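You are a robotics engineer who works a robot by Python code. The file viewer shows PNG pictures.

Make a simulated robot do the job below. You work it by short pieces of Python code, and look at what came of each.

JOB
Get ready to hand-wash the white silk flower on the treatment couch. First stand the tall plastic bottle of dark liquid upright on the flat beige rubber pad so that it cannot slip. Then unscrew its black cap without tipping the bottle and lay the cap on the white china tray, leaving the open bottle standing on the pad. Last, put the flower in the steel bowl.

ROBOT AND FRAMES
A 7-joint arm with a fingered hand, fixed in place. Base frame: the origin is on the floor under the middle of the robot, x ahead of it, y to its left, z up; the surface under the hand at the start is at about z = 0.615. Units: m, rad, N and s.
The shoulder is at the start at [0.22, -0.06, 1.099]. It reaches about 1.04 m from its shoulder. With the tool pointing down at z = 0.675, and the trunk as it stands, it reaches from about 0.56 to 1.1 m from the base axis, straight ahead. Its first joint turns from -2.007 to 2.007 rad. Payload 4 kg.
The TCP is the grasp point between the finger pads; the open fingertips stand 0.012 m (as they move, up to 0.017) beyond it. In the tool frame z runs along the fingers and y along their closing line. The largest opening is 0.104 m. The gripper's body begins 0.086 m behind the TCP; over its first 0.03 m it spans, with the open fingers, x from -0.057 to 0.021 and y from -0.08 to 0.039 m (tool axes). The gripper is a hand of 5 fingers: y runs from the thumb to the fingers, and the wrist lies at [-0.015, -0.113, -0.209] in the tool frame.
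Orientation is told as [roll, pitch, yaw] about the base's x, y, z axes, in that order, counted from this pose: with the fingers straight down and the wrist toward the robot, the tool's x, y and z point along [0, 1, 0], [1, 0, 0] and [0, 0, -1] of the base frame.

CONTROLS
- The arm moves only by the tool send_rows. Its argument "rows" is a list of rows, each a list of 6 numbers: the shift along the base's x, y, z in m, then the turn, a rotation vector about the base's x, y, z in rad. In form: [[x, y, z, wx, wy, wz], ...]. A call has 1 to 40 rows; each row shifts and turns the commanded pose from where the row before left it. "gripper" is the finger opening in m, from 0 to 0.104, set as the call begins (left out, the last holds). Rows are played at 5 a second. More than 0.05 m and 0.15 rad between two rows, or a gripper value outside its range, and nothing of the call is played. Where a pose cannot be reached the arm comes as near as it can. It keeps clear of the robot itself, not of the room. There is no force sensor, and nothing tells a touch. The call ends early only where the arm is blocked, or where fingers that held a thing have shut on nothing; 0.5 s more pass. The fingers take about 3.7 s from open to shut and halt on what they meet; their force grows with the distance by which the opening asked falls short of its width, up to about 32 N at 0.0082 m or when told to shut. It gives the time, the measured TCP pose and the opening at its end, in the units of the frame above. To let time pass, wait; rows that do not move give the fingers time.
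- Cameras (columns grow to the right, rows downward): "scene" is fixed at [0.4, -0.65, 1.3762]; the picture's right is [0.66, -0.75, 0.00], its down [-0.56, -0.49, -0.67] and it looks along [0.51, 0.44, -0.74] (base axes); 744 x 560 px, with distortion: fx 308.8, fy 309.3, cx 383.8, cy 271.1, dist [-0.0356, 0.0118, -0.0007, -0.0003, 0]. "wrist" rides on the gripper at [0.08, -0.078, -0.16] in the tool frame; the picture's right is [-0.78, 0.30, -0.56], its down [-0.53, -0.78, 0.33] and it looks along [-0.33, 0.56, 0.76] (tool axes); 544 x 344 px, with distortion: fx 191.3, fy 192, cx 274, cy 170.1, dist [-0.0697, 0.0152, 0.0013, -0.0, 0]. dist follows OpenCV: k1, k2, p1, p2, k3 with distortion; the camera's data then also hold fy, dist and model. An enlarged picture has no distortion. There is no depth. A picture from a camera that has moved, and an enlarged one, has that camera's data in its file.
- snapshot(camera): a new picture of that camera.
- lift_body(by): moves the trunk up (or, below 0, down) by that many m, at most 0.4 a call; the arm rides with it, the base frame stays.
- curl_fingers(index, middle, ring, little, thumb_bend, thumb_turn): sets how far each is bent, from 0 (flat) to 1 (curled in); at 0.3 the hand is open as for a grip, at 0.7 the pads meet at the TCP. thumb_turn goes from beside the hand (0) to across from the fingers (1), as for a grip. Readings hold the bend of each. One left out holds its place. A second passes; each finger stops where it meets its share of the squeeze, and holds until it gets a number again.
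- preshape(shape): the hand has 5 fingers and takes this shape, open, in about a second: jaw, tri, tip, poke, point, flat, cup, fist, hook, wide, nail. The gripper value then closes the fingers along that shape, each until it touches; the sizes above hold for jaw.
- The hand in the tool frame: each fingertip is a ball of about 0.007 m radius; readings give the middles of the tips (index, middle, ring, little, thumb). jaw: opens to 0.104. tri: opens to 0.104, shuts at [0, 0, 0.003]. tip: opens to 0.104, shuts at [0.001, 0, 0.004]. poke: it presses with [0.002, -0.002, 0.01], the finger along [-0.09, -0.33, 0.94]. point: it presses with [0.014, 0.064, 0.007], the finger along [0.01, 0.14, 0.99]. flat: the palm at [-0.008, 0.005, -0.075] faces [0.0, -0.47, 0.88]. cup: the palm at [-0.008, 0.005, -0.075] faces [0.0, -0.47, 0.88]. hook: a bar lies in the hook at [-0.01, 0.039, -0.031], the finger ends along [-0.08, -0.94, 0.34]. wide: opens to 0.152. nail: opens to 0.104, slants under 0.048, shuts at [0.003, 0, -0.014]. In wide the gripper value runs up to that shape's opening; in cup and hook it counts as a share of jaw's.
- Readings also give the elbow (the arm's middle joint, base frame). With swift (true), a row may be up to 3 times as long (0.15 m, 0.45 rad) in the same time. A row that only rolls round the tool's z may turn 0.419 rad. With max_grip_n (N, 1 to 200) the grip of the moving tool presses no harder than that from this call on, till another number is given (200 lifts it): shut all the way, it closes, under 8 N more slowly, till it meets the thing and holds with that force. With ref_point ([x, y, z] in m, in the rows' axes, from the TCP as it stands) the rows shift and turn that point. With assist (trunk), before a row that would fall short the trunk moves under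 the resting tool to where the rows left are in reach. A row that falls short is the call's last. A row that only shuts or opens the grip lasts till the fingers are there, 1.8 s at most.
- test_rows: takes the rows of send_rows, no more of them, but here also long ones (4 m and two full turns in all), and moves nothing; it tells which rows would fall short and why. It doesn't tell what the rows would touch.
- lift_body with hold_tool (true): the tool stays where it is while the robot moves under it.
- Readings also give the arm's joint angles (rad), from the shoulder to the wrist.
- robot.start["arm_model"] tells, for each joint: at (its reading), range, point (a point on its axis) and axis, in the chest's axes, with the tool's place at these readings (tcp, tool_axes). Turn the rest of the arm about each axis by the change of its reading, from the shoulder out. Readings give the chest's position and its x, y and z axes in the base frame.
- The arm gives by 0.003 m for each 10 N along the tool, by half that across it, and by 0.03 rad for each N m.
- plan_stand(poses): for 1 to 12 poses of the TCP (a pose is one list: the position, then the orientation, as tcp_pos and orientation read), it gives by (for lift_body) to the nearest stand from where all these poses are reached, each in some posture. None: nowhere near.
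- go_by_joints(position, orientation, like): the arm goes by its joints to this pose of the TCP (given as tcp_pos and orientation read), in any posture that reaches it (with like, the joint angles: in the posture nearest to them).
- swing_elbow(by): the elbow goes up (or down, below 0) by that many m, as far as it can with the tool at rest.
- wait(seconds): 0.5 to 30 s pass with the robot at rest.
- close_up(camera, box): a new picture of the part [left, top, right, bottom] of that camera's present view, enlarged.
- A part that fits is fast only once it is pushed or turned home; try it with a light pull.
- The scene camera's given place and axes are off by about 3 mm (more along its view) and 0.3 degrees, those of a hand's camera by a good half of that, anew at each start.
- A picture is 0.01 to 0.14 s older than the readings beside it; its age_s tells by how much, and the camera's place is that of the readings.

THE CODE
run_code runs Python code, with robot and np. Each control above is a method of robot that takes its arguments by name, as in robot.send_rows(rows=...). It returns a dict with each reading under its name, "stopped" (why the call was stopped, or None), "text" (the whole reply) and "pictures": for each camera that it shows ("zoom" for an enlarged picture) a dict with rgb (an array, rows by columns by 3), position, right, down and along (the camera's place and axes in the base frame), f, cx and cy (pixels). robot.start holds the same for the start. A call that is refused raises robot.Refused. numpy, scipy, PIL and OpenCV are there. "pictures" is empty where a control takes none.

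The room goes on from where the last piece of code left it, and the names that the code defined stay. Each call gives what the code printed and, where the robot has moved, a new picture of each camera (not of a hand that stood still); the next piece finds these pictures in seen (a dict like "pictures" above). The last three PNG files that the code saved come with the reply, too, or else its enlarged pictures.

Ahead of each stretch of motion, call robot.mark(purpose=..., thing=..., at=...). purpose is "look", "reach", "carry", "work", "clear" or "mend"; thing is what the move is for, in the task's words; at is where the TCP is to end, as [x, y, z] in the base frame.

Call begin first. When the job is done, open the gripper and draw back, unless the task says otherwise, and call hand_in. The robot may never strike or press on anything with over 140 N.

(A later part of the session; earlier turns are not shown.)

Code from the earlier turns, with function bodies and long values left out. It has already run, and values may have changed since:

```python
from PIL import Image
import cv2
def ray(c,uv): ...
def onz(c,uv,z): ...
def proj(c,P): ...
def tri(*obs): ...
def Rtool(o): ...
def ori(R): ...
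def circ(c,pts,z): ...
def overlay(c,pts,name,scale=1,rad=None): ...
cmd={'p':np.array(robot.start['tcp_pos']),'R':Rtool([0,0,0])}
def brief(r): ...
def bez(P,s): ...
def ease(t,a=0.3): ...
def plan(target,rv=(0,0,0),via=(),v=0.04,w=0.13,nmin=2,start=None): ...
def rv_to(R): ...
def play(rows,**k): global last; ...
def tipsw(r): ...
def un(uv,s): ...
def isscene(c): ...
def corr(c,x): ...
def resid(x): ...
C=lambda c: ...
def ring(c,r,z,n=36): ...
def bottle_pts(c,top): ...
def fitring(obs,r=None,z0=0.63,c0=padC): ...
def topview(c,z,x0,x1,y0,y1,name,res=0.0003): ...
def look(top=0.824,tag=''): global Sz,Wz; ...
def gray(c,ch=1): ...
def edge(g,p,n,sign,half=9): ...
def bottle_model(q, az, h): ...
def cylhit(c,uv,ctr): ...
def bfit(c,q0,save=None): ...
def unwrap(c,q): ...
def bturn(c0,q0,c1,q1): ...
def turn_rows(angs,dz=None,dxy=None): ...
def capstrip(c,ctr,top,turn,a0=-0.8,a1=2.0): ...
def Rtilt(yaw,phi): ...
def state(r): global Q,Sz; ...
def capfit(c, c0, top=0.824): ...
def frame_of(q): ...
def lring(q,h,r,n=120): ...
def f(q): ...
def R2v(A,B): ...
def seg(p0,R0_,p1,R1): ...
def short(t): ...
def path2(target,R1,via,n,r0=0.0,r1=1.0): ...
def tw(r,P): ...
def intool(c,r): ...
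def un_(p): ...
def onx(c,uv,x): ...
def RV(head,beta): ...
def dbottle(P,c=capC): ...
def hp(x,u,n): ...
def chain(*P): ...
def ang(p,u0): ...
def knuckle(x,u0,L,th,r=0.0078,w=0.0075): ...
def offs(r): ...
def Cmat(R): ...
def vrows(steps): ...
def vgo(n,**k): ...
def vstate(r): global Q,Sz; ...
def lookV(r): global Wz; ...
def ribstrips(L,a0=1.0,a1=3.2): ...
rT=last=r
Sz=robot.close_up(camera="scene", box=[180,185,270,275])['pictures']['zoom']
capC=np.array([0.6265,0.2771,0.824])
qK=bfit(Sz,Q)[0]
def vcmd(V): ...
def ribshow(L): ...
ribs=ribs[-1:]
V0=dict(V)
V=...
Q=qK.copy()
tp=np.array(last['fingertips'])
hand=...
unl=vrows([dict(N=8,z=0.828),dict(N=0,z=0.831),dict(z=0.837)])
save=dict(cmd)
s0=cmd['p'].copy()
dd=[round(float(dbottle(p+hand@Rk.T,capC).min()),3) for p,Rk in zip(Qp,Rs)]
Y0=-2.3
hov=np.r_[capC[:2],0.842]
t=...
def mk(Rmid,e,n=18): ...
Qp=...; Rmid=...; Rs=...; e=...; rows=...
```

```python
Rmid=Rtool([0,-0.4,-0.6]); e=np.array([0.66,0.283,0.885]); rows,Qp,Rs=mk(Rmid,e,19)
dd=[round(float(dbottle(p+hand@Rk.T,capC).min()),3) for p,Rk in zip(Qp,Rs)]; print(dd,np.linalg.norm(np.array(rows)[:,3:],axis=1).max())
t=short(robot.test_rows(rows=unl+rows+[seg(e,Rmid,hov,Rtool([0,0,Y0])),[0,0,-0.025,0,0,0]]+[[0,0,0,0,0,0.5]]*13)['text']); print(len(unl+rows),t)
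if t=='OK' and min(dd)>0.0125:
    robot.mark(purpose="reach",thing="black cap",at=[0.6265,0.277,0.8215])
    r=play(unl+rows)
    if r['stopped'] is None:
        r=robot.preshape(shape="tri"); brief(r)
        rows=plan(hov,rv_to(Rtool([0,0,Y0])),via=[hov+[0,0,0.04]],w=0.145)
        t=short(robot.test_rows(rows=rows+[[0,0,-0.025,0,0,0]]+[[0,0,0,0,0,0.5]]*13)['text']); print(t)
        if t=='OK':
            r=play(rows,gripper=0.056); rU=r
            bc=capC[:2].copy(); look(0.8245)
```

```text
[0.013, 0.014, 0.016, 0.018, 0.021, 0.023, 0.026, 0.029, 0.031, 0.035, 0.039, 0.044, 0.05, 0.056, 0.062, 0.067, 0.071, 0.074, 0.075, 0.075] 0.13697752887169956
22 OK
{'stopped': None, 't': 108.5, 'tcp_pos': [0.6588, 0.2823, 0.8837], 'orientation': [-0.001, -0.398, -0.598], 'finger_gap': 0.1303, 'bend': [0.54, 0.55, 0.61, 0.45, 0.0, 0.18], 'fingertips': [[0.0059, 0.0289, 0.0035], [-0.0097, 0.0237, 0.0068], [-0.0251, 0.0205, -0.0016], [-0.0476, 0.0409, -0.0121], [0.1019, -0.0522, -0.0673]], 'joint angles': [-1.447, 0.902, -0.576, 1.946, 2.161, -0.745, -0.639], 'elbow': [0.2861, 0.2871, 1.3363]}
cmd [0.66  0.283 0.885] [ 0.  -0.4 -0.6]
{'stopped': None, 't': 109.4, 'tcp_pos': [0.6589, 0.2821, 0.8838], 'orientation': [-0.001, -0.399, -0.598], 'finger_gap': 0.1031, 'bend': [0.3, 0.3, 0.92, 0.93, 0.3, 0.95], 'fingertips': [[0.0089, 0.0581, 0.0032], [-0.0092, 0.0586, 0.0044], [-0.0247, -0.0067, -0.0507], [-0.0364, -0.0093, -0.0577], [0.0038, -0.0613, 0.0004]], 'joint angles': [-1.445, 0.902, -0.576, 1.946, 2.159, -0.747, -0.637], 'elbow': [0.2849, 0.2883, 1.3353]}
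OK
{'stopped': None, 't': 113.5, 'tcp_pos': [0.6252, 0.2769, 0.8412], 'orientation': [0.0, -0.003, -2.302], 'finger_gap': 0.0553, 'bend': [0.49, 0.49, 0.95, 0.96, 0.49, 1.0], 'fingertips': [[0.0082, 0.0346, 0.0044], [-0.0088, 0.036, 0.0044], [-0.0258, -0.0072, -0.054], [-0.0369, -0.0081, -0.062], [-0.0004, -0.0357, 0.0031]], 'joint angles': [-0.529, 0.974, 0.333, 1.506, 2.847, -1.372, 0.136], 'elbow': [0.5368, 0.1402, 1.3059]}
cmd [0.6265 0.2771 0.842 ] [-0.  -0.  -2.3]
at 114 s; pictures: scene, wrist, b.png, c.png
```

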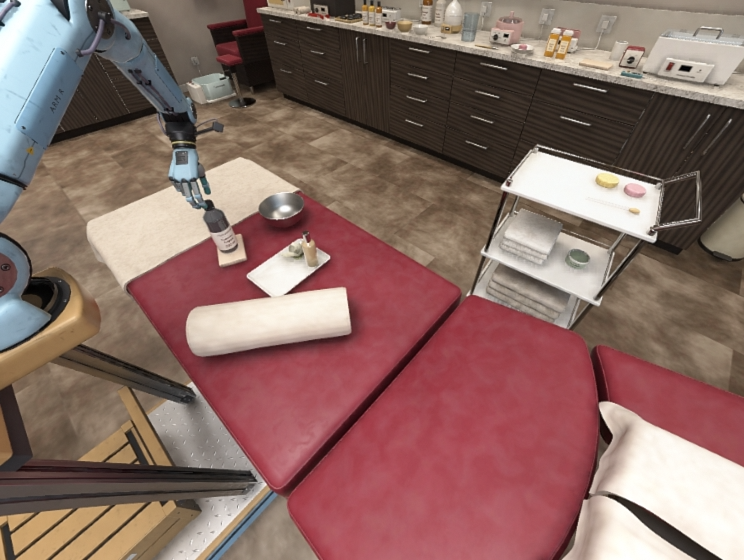

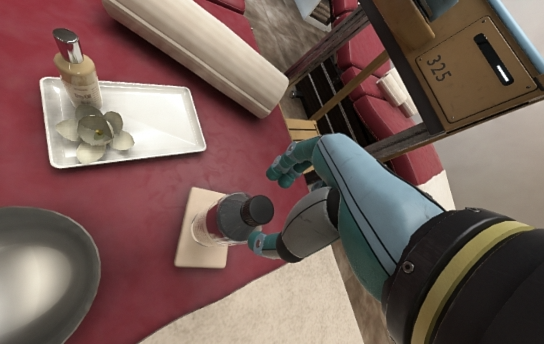

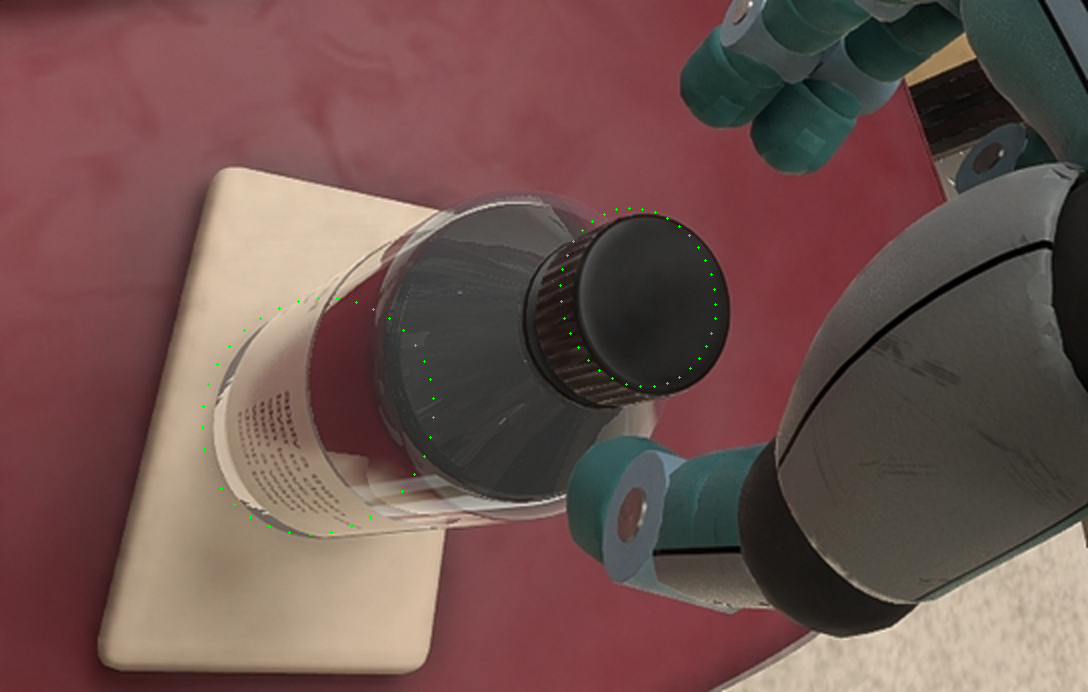

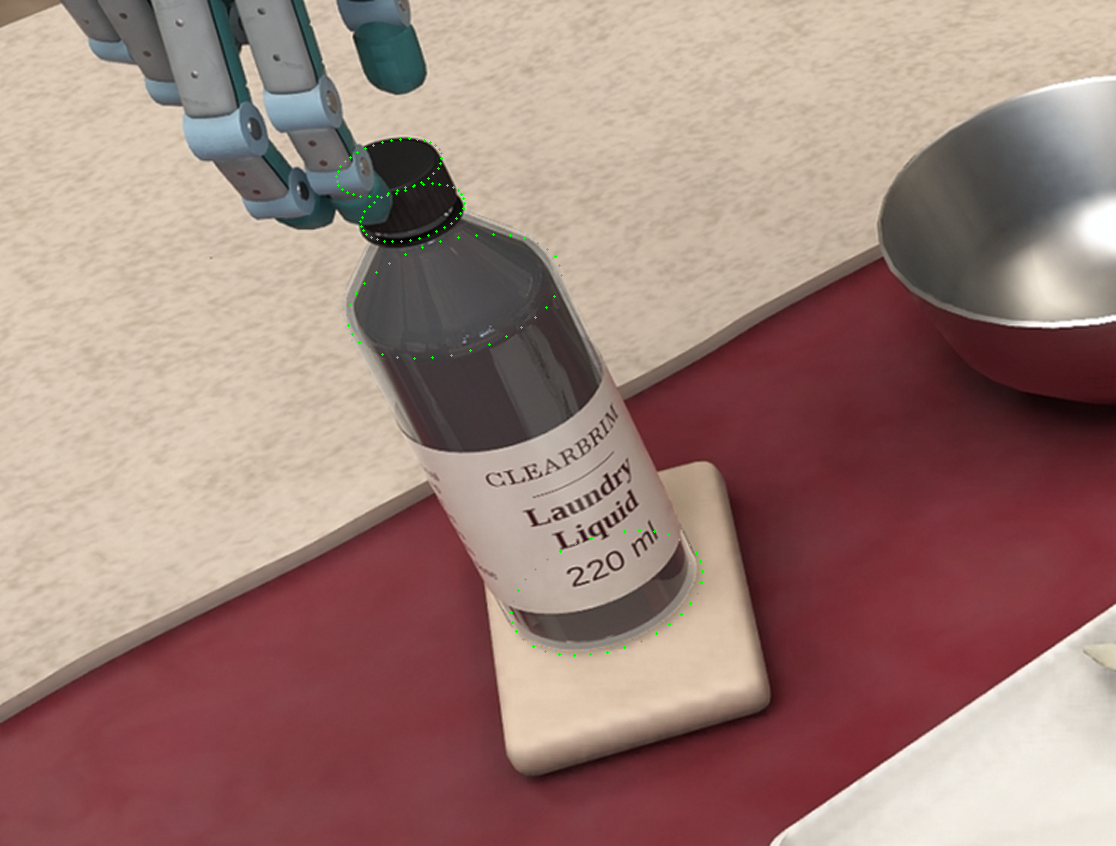

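```python
WU1=Wz; WU2=robot.close_up(camera="wrist", box=[45,95,145,175])['pictures']['zoom']
wc=[un(p,2) for p in [(648,213),(700,238),(730,310),(713,370),(660,395),(600,358),(574,290),(594,234)]]
cU=circ(C(WU1),wc,0.8243)[0]; print(cU)
SK1=Sz; qK=bfit(Sz,Q)[0]; Q=qK.copy(); lean0=qK[2:].copy(); print(qK)
op,orv=offs(rU); zoff=op[2]; kz=0.0003
bc=0.7*cU[:2]+0.3*(qK[:2]-[0.001,0.0005]); tg=np.r_[bc,0.8212]+cmd['R'][:,0]*0.0005
robot.mark(purpose="reach",thing="black cap",at=[float(v) for v in tg])
r=play(plan(tg-op,v=0.008),gripper=0.044)
r=play([[0]*6],gripper=0.0,max_grip_n=15); zoff=r['tcp_pos'][2]-cmd['p'][2]; l,t,F=state(r)
def capzoom(): return robot.close_up(camera="wrist", box=[228,175,300,232])['pictures']['zoom']
cz=[capzoom()]
robot.mark(purpose="work",thing="black cap",at=[float(v) for v in tg])
offT=np.zeros(3)
r=play(turn_rows([0.02,0.07,0.1,0.12,0.12,0.09],[-0.0015,-0.0015,0,0,0,0],dxy=-l if np.linalg.norm(l)>0.001 else None)); l,t,F=state(r); cz.append(capzoom())
def czshow(L): Image.fromarray(np.vstack([cv2.resize((255*(w['rgb']/255.)**0.55).astype(np.uint8),None,fx=1.5,fy=1.5,interpolation=cv2.INTER_CUBIC) for w in L])).save('a.png')
czshow(cz); look(0.8245)
```

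```text
[0.6238 0.2788 0.0159]
[ 0.6267  0.2777 -0.     -0.0009]
{'stopped': None, 't': 114.9, 'tcp_pos': [0.6253, 0.2764, 0.8202], 'orientation': [0.0, -0.001, -2.302], 'finger_gap': 0.0433, 'bend': [0.53, 0.53, 0.95, 0.96, 0.53, 1.0], 'fingertips': [[0.0084, 0.0293, 0.0038], [-0.01, 0.0283, 0.0036], [-0.0258, -0.0072, -0.054], [-0.0359, -0.0083, -0.0619], [-0.0001, -0.0296, 0.0036]], 'joint angles': [-0.45, 1.037, 0.464, 1.499, 2.737, -1.377, 0.223], 'elbow': [0.557, 0.1246, 1.2857]}
cmd [0.626  0.2782 0.822 ] [-0.  -0.  -2.3]
{'stopped': None, 't': 117.0, 'tcp_pos': [0.6251, 0.2762, 0.8203], 'orientation': [0.0, -0.003, -2.302], 'finger_gap': 0.0229, 'bend': [0.62, 0.63, 0.99, 1.0, 0.58, 1.0], 'fingertips': [[0.0089, 0.0168, 0.004], [-0.0084, 0.0159, 0.004], [-0.0255, -0.0063, -0.0623], [-0.0362, -0.0075, -0.0665], [-0.0003, -0.0237, 0.0038]], 'joint angles': [-0.45, 1.037, 0.464, 1.499, 2.738, -1.377, 0.223], 'elbow': [0.557, 0.1246, 1.2857]}
cmd [0.626  0.2782 0.822 ] [-0.  -0.  -2.3]
  foot [0.6268 0.2778] lean [0.0008 0.0001] 0.25 95 turn (0.0, 1.0) press N ~ 0.0 lag [ 0.0022 -0.002   0.002 ]
{'stopped': None, 't': 118.8, 'tcp_pos': [0.6262, 0.277, 0.8199], 'orientation': [0.0, 0.002, -1.782], 'finger_gap': 0.0217, 'bend': [0.63, 0.65, 1.0, 1.0, 0.59, 1.0], 'fingertips': [[0.0072, 0.0161, 0.0038], [-0.0103, 0.0139, 0.0041], [-0.0249, -0.0041, -0.0657], [-0.0373, -0.0046, -0.0707], [0.0017, -0.0234, 0.003]], 'joint angles': [-0.436, 1.037, 0.593, 1.602, 2.381, -1.396, 0.021], 'elbow': [0.5572, 0.1229, 1.2864]}
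cmd [0.626  0.2782 0.819 ] [-0.   -0.   -1.78]
  foot [0.6285 0.2797] lean [-0.0011  0.0001] 0.27 95 turn (0.145, 0.99) press N ~ 8.7 lag [-0.002   0.0004  0.002 ]
at 119 s; pictures: scene, wrist, a.png, b.png, c.png
```

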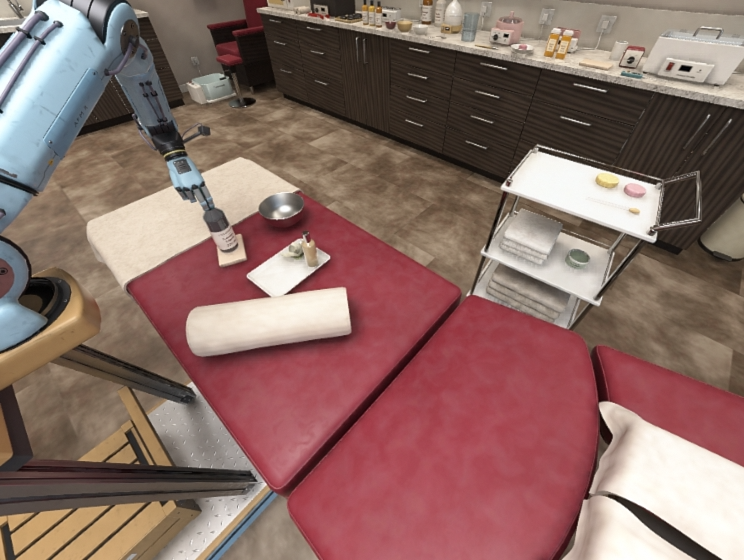

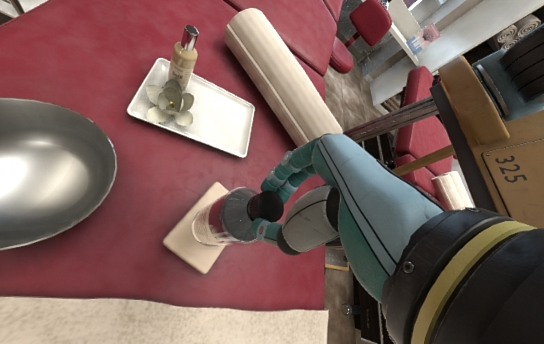

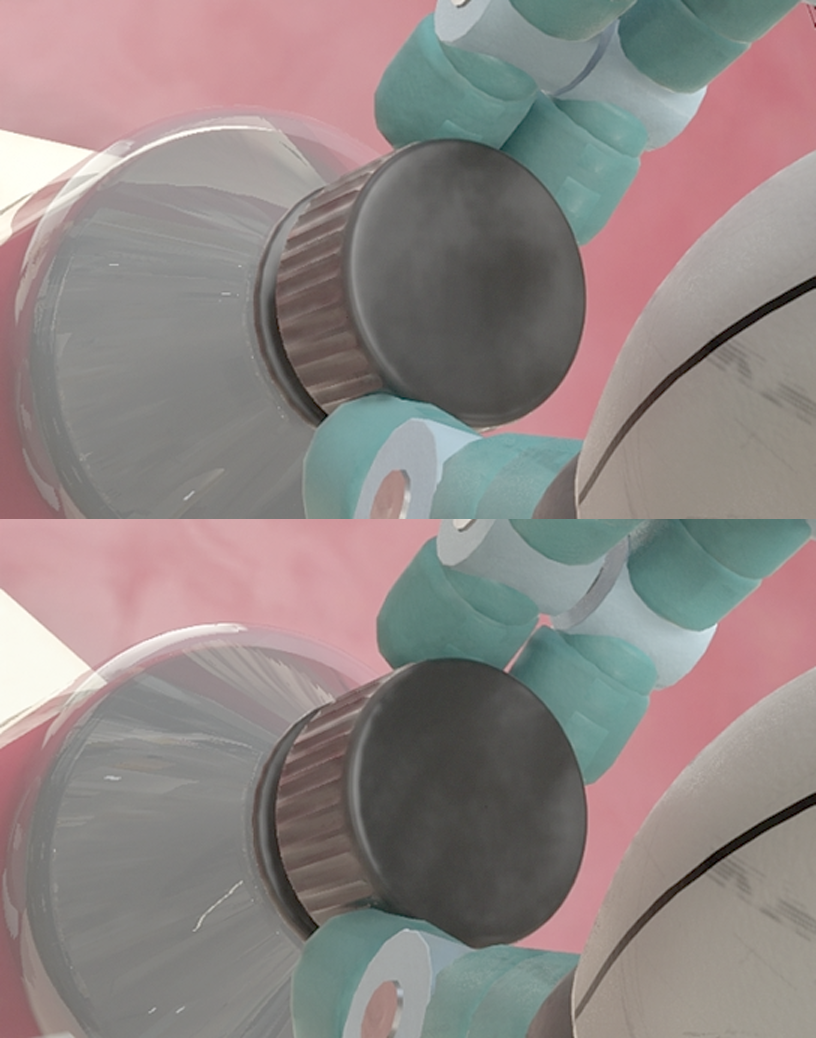

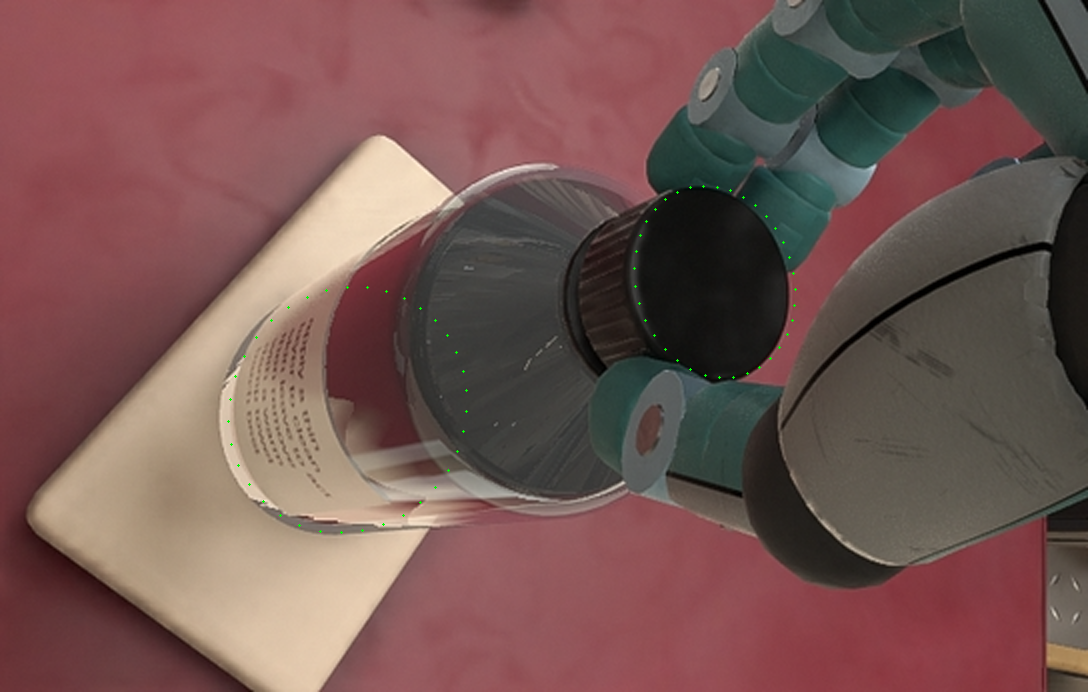

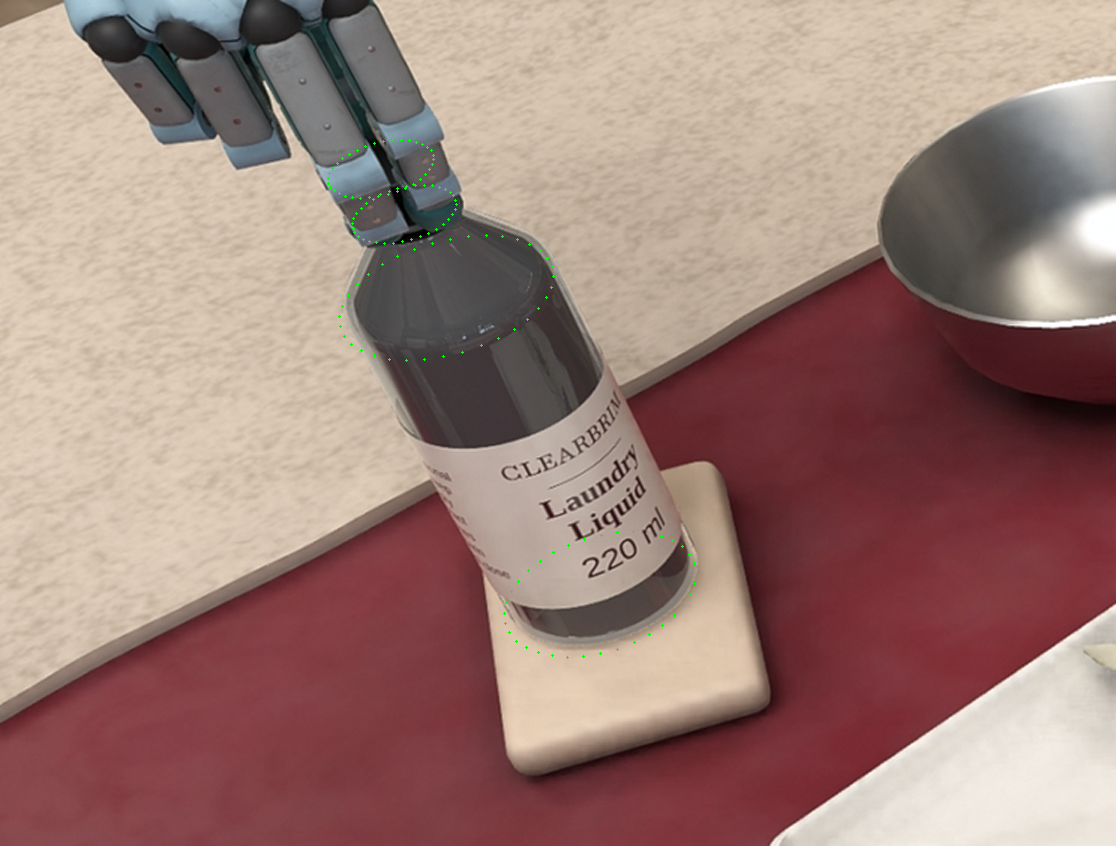

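```python
wc=[un(p,2) for p in [(700,185),(755,212),(789,285),(773,352),(725,381),(658,342),(627,268),(648,207)]]
c_=np.r_[circ(C(Wz),wc,0.8245)[0][:2],0.8245]; ct=Rtool(last['orientation']).T@(c_-last['tcp_pos']); print(ct)
offT=np.array([ct[0]*0.7,(ct[1]-0.003)/2,0]); print(offT)
robot.mark(purpose="work",thing="black cap",at=[0.629,0.278,0.8205])
r=play(turn_rows([0.05,0.11]+[0.14]*7+[0.1,0.05],[-0.0005]+[0.00005]*10)); l,t,F=state(r); cz.append(capzoom()); czshow(cz[-2:]); bc=Q[:2]-[0.002,0]; look(0.825)
```

```text
[-0.0012 -0.0015 -0.0046]
[-0.0008 -0.0023  0.    ]
{'stopped': None, 't': 121.6, 'tcp_pos': [0.6281, 0.2796, 0.8208], 'orientation': [0.006, -0.002, -0.492], 'finger_gap': 0.0214, 'bend': [0.63, 0.65, 1.0, 1.0, 0.59, 1.0], 'fingertips': [[0.0086, 0.0155, 0.0038], [-0.0103, 0.0139, 0.0041], [-0.0249, -0.0041, -0.0657], [-0.0373, -0.0046, -0.0707], [-0.0011, -0.0232, 0.0032]], 'joint angles': [-0.435, 0.878, 0.586, 2.042, 1.574, -1.052, -0.466], 'elbow': [0.5262, 0.1067, 1.3426]}
cmd [0.6281 0.2803 0.819 ] [-0.   -0.   -0.49]
  foot [0.627  0.2833] lean [-0.001  -0.0006] 0.24 94 turn (0.325, 0.97) press N ~ 11.7 lag [-0.0043  0.0046  0.002 ]
at 122 s; pictures: scene, wrist, a.png, b.png, c.png
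```

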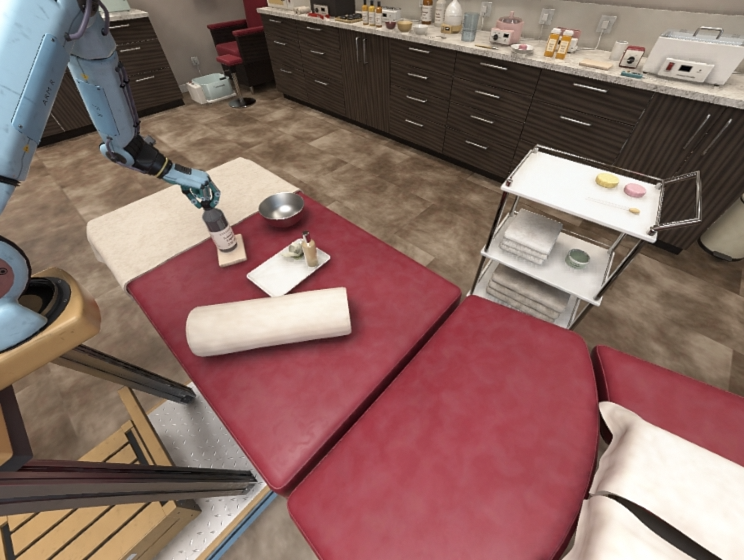

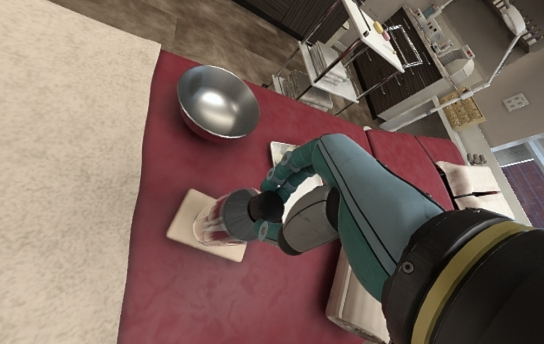

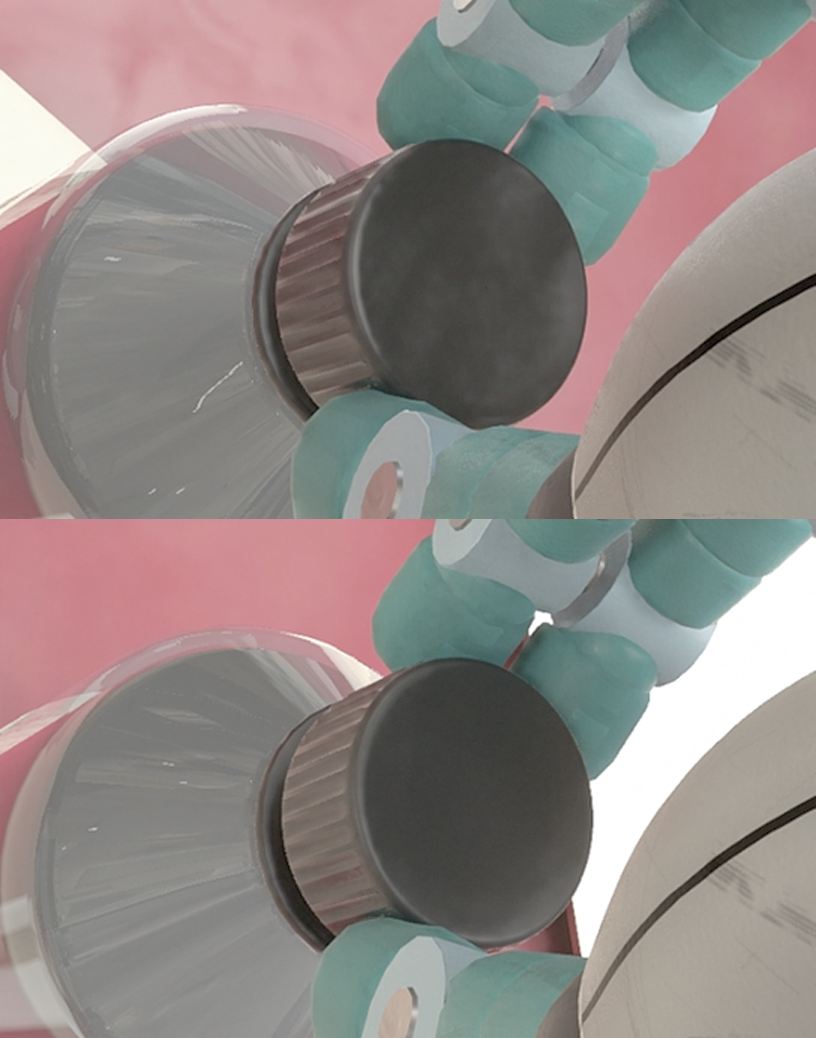

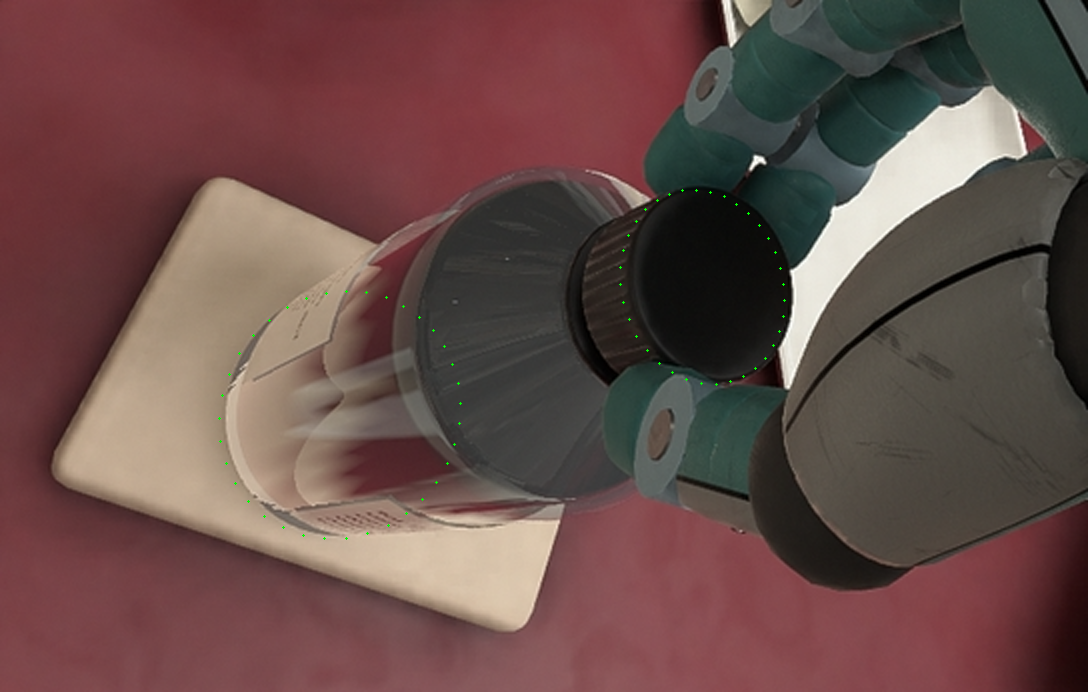

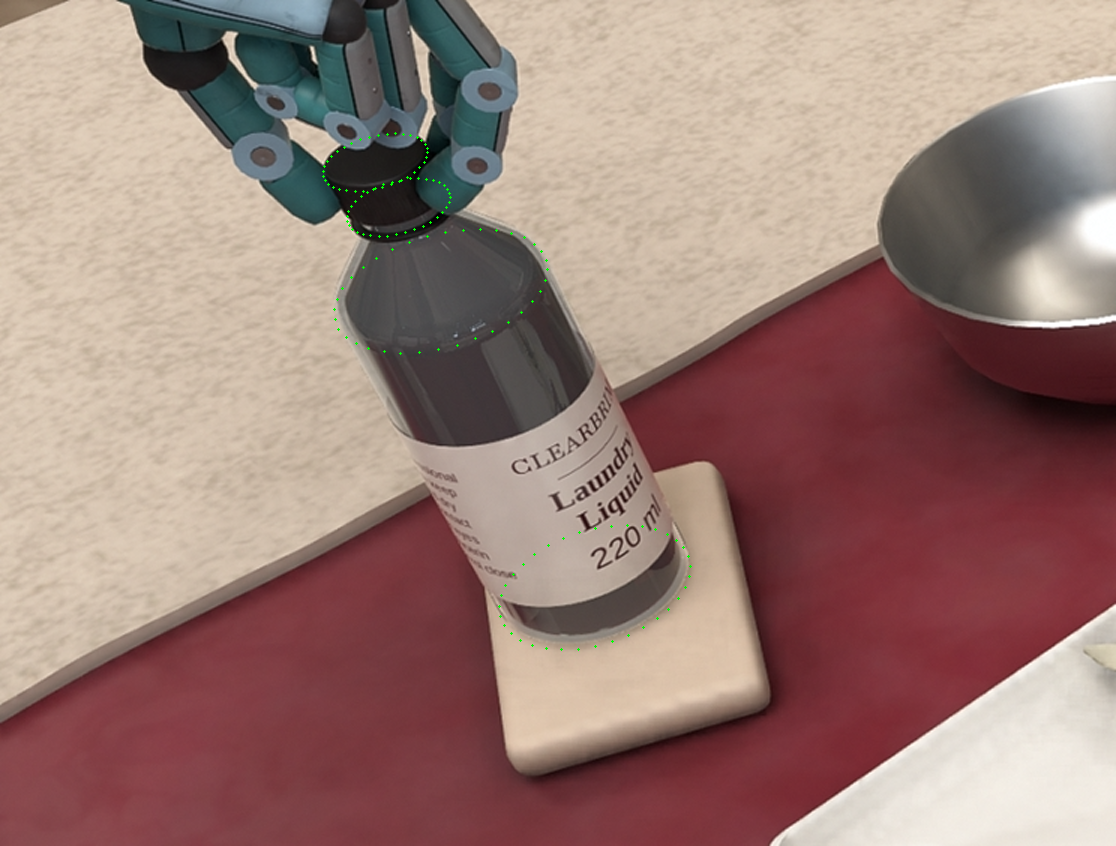

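```python
offT=np.array([-0.0003,-0.002,0])
robot.mark(purpose="work",thing="black cap",at=[0.628,0.281,0.822])
rows=turn_rows([0.05,0.11]+[0.145]*11+[0.1,0.05],[0.00008]*15)
for q in rows: q[0]+=0.0015/15; q[1]-=0.0015/15
print(short(robot.test_rows(rows=rows+[[0,0,0,0,0,0.5]]*6)['text']))
r=play(rows); l,t,F=state(r); cz.append(capzoom()); czshow(cz[-2:]); bc=Q[:2]-[0.002,0]; look(0.826)
```

```text
OK
{'stopped': None, 't': 125.0, 'tcp_pos': [0.6274, 0.281, 0.8228], 'orientation': [-0.005, -0.001, 1.413], 'finger_gap': 0.022, 'bend': [0.63, 0.65, 1.0, 1.0, 0.59, 1.0], 'fingertips': [[0.0079, 0.0164, 0.0031], [-0.0103, 0.0139, 0.0041], [-0.0249, -0.0041, -0.0657], [-0.0373, -0.0046, -0.0707], [-0.0004, -0.0226, 0.0032]], 'joint angles': [0.073, 0.918, 0.728, 2.11, -0.028, -0.082, -1.061], 'elbow': [0.5759, -0.06, 1.3341]}
cmd [0.6277 0.2815 0.8202] [-0.    -0.     1.415]
  foot [0.6216 0.2809] lean [ 0.0035 -0.0023] 0.3 93 turn (0.62, 0.95) press N ~ 14.3 lag [-0.0002  0.0051  0.002 ]
at 125 s; pictures: scene, wrist, a.png, b.png, c.png
```

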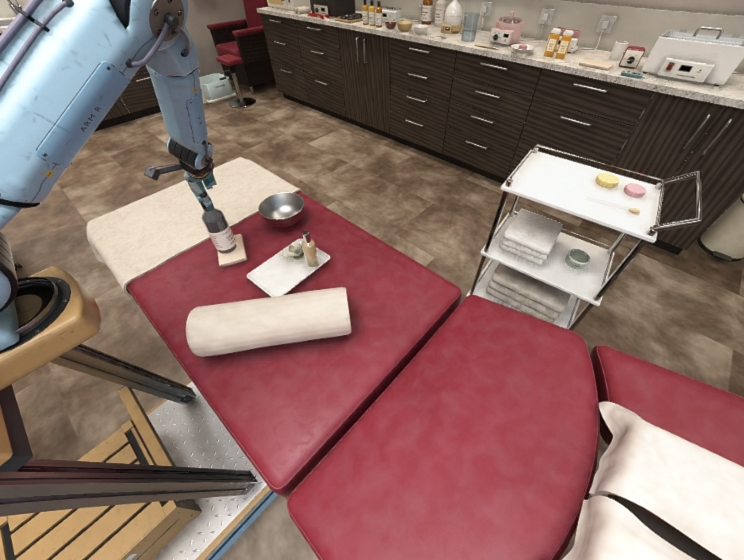

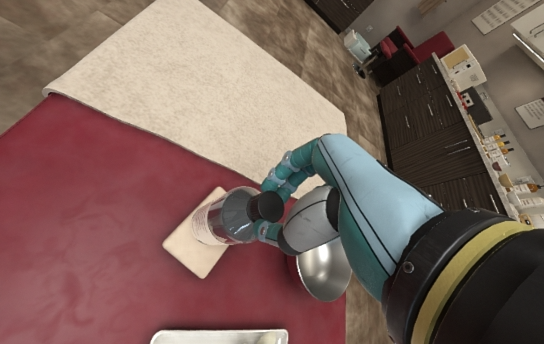

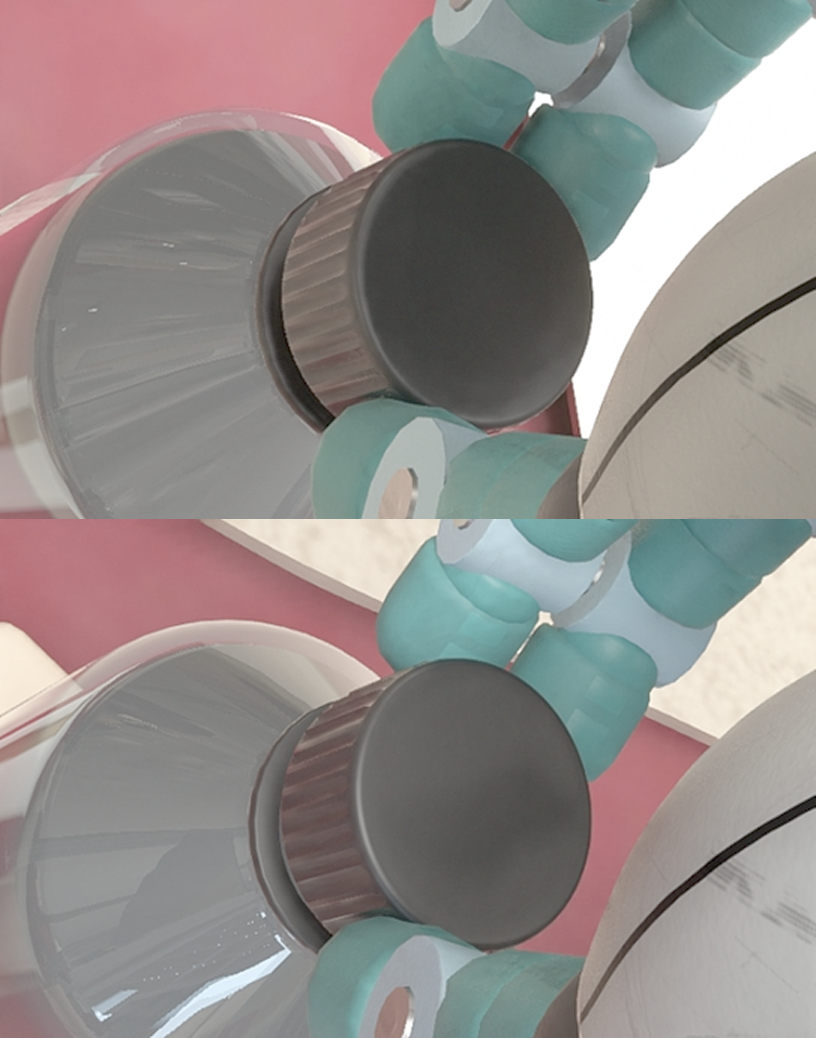

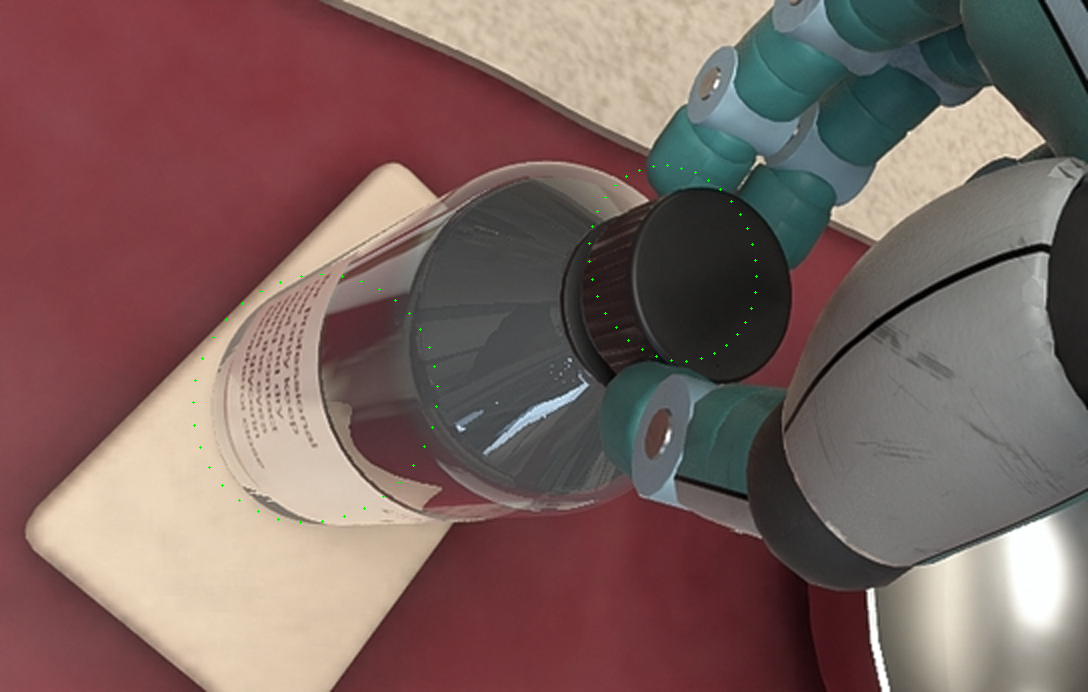

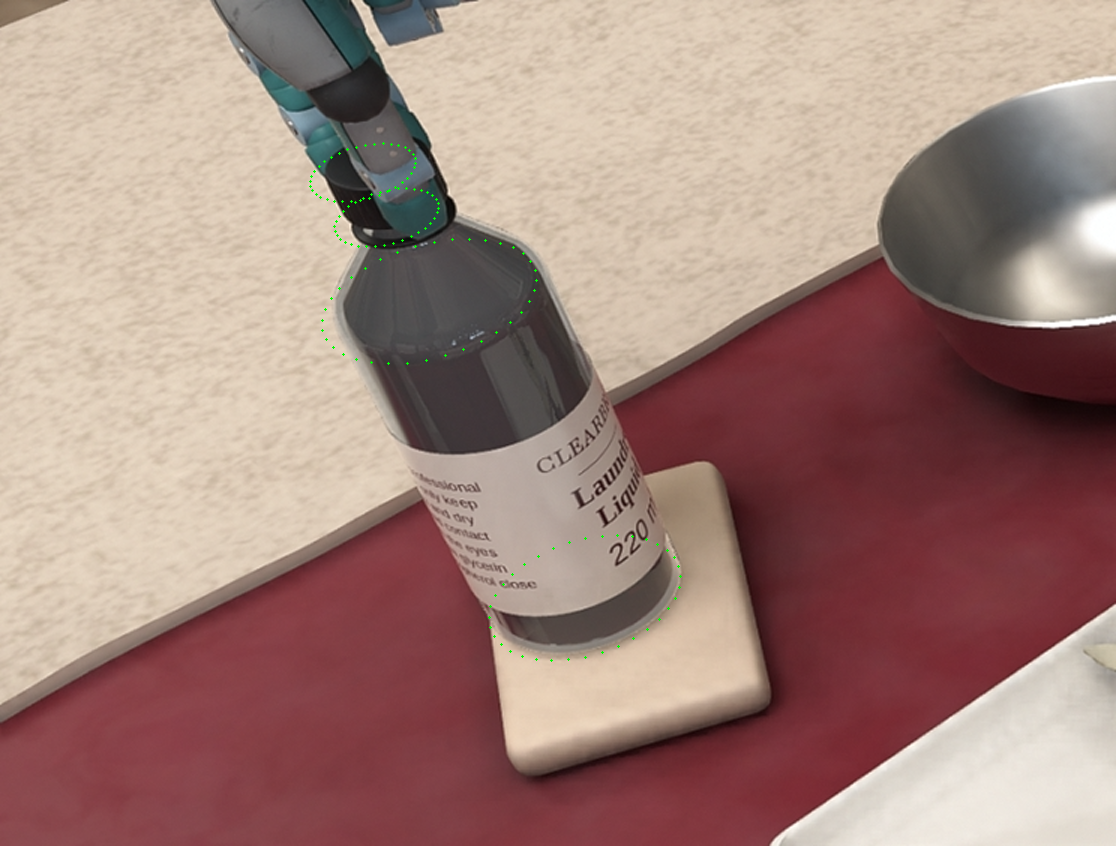

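```python
offT=np.array([-0.001,-0.002,0])
robot.mark(purpose="work",thing="black cap",at=[0.625,0.280,0.824])
rows=turn_rows([0.05,0.11]+[0.14]*6+[0.1,0.05],[0.0006,0.0005]+[0.00012]*8,dxy=[-0.001,0.0006])
r=play(rows); l,t,F=state(r); cz.append(capzoom()); czshow(cz[-2:]); bc=Q[:2]-[0.002,0]; look(0.827)
```

```text
{'stopped': None, 't': 127.3, 'tcp_pos': [0.6244, 0.2781, 0.8223], 'orientation': [-0.001, 0.005, 2.561], 'finger_gap': 0.022, 'bend': [0.63, 0.65, 1.0, 1.0, 0.59, 1.0], 'fingertips': [[0.0079, 0.0164, 0.0031], [-0.0103, 0.0139, 0.0041], [-0.0249, -0.0041, -0.0657], [-0.0373, -0.0046, -0.0707], [-0.0016, -0.0236, 0.0036]], 'joint angles': [0.105, 1.173, 0.951, 1.712, -0.365, 0.874, -1.73], 'elbow': [0.619, -0.069, 1.2418]}
cmd [0.6252 0.2802 0.8223] [-0.    -0.     2.565]
  foot [0.6223 0.2742] lean [0.0038 0.0025] 0.32 94 turn (0.925, 0.91) press N ~ 5.8 lag [0.0019 0.0047 0.004 ]
at 127 s; pictures: scene, wrist, a.png, b.png, c.png
```

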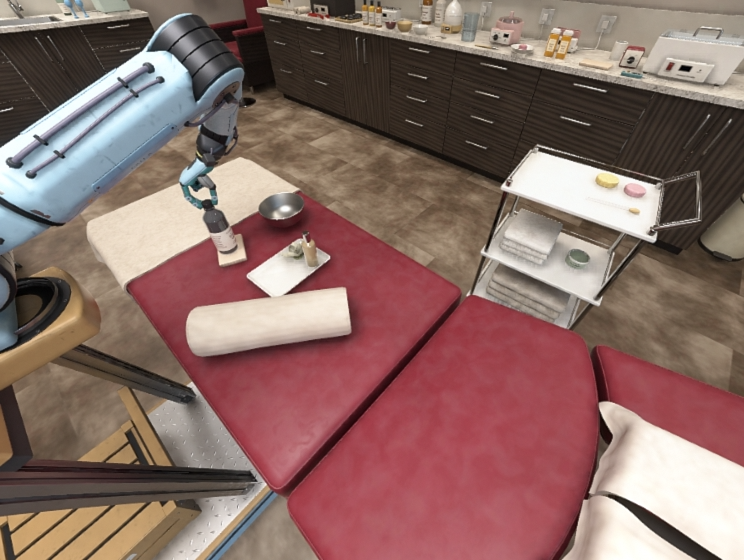

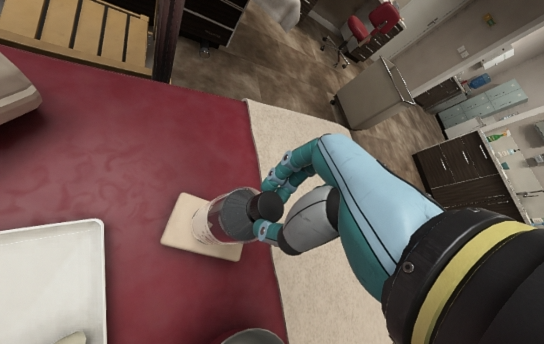

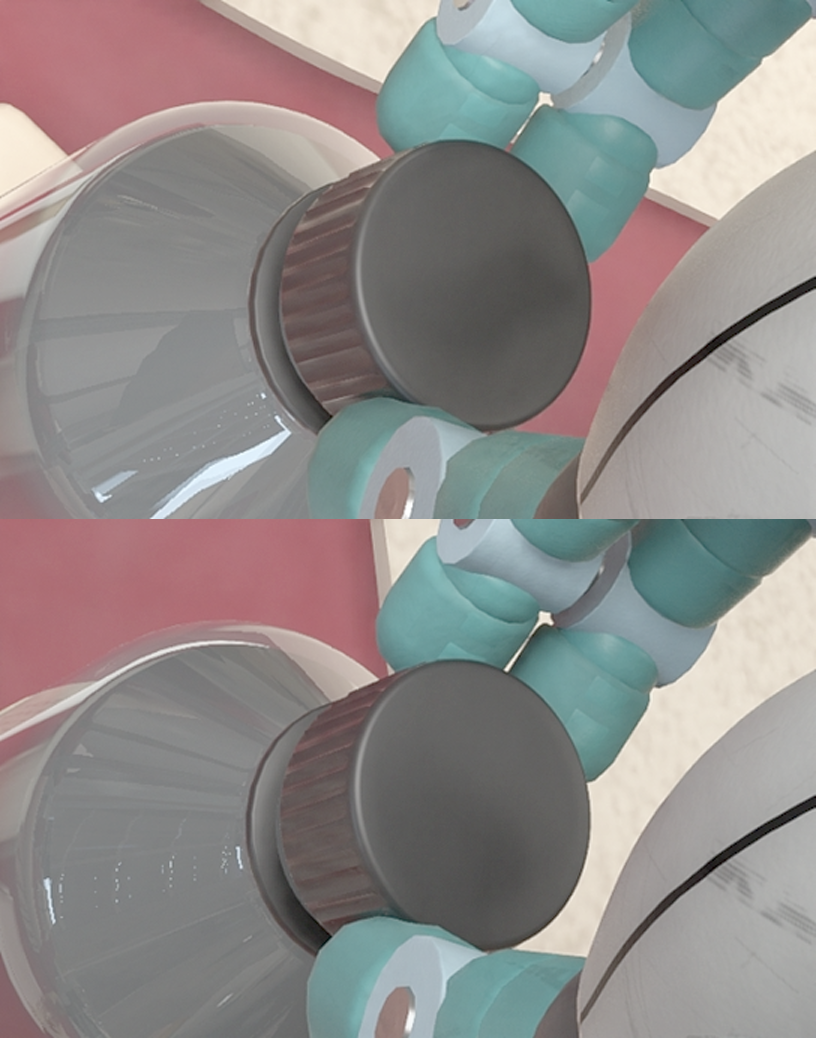

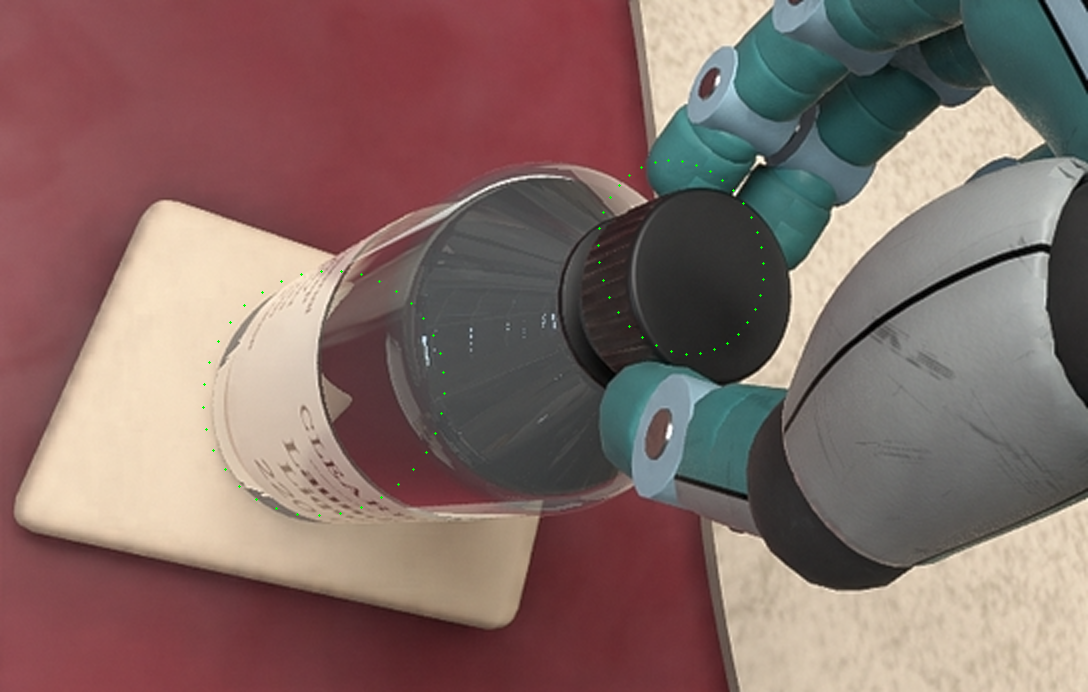

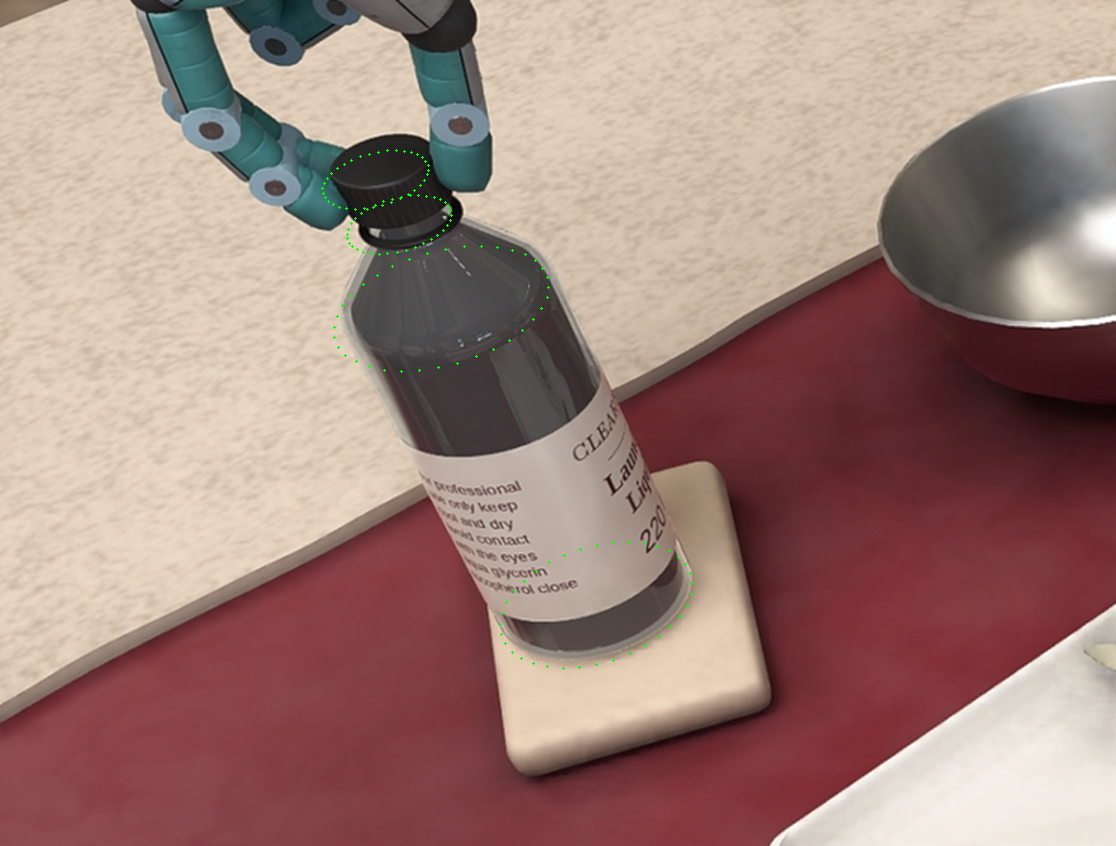

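```python
robot.mark(purpose="work",thing="black cap",at=[0.625,0.274,0.824])
rows=turn_rows([0.05,0.11]+[0.14]*7+[0.1,0.05],[-0.0003]+[0.00008]*10)
print(short(robot.test_rows(rows=rows+[[0,0,0,0,0,0.25]]*8)['text']))
r=play(rows); l,t,F=state(r); cz.append(capzoom()); czshow(cz[-2:]); bc=Q[:2]-[0.002,0]; look(0.827)
```

```text
('16, 17, 18, 19', 'joint 6, 7 at its end (1 is at the shoulder)', '0.002', '0.279')
{'stopped': None, 't': 130.1, 'tcp_pos': [0.6263, 0.2766, 0.8249], 'orientation': [0.004, -0.005, -2.428], 'finger_gap': 0.0219, 'bend': [0.63, 0.65, 1.0, 1.0, 0.59, 1.0], 'fingertips': [[0.0081, 0.0166, 0.0033], [-0.0086, 0.0146, 0.004], [-0.0249, -0.0041, -0.0657], [-0.0373, -0.0046, -0.0707], [-0.0016, -0.0236, 0.0036]], 'joint angles': [-0.162, 1.253, 0.974, 1.487, -0.738, 1.562, -2.536], 'elbow': [0.6193, 0.0372, 1.2107]}
cmd [0.6265 0.2779 0.8228] [-0.     -0.     -2.4282]
  foot [0.6245 0.2731] lean [0.004  0.0055] 0.44 95 turn (1.01, 0.92) press N ~ 12.8 lag [ 0.0063 -0.0012 -0.0002]
at 130 s; pictures: scene, wrist, a.png, b.png, c.png
```

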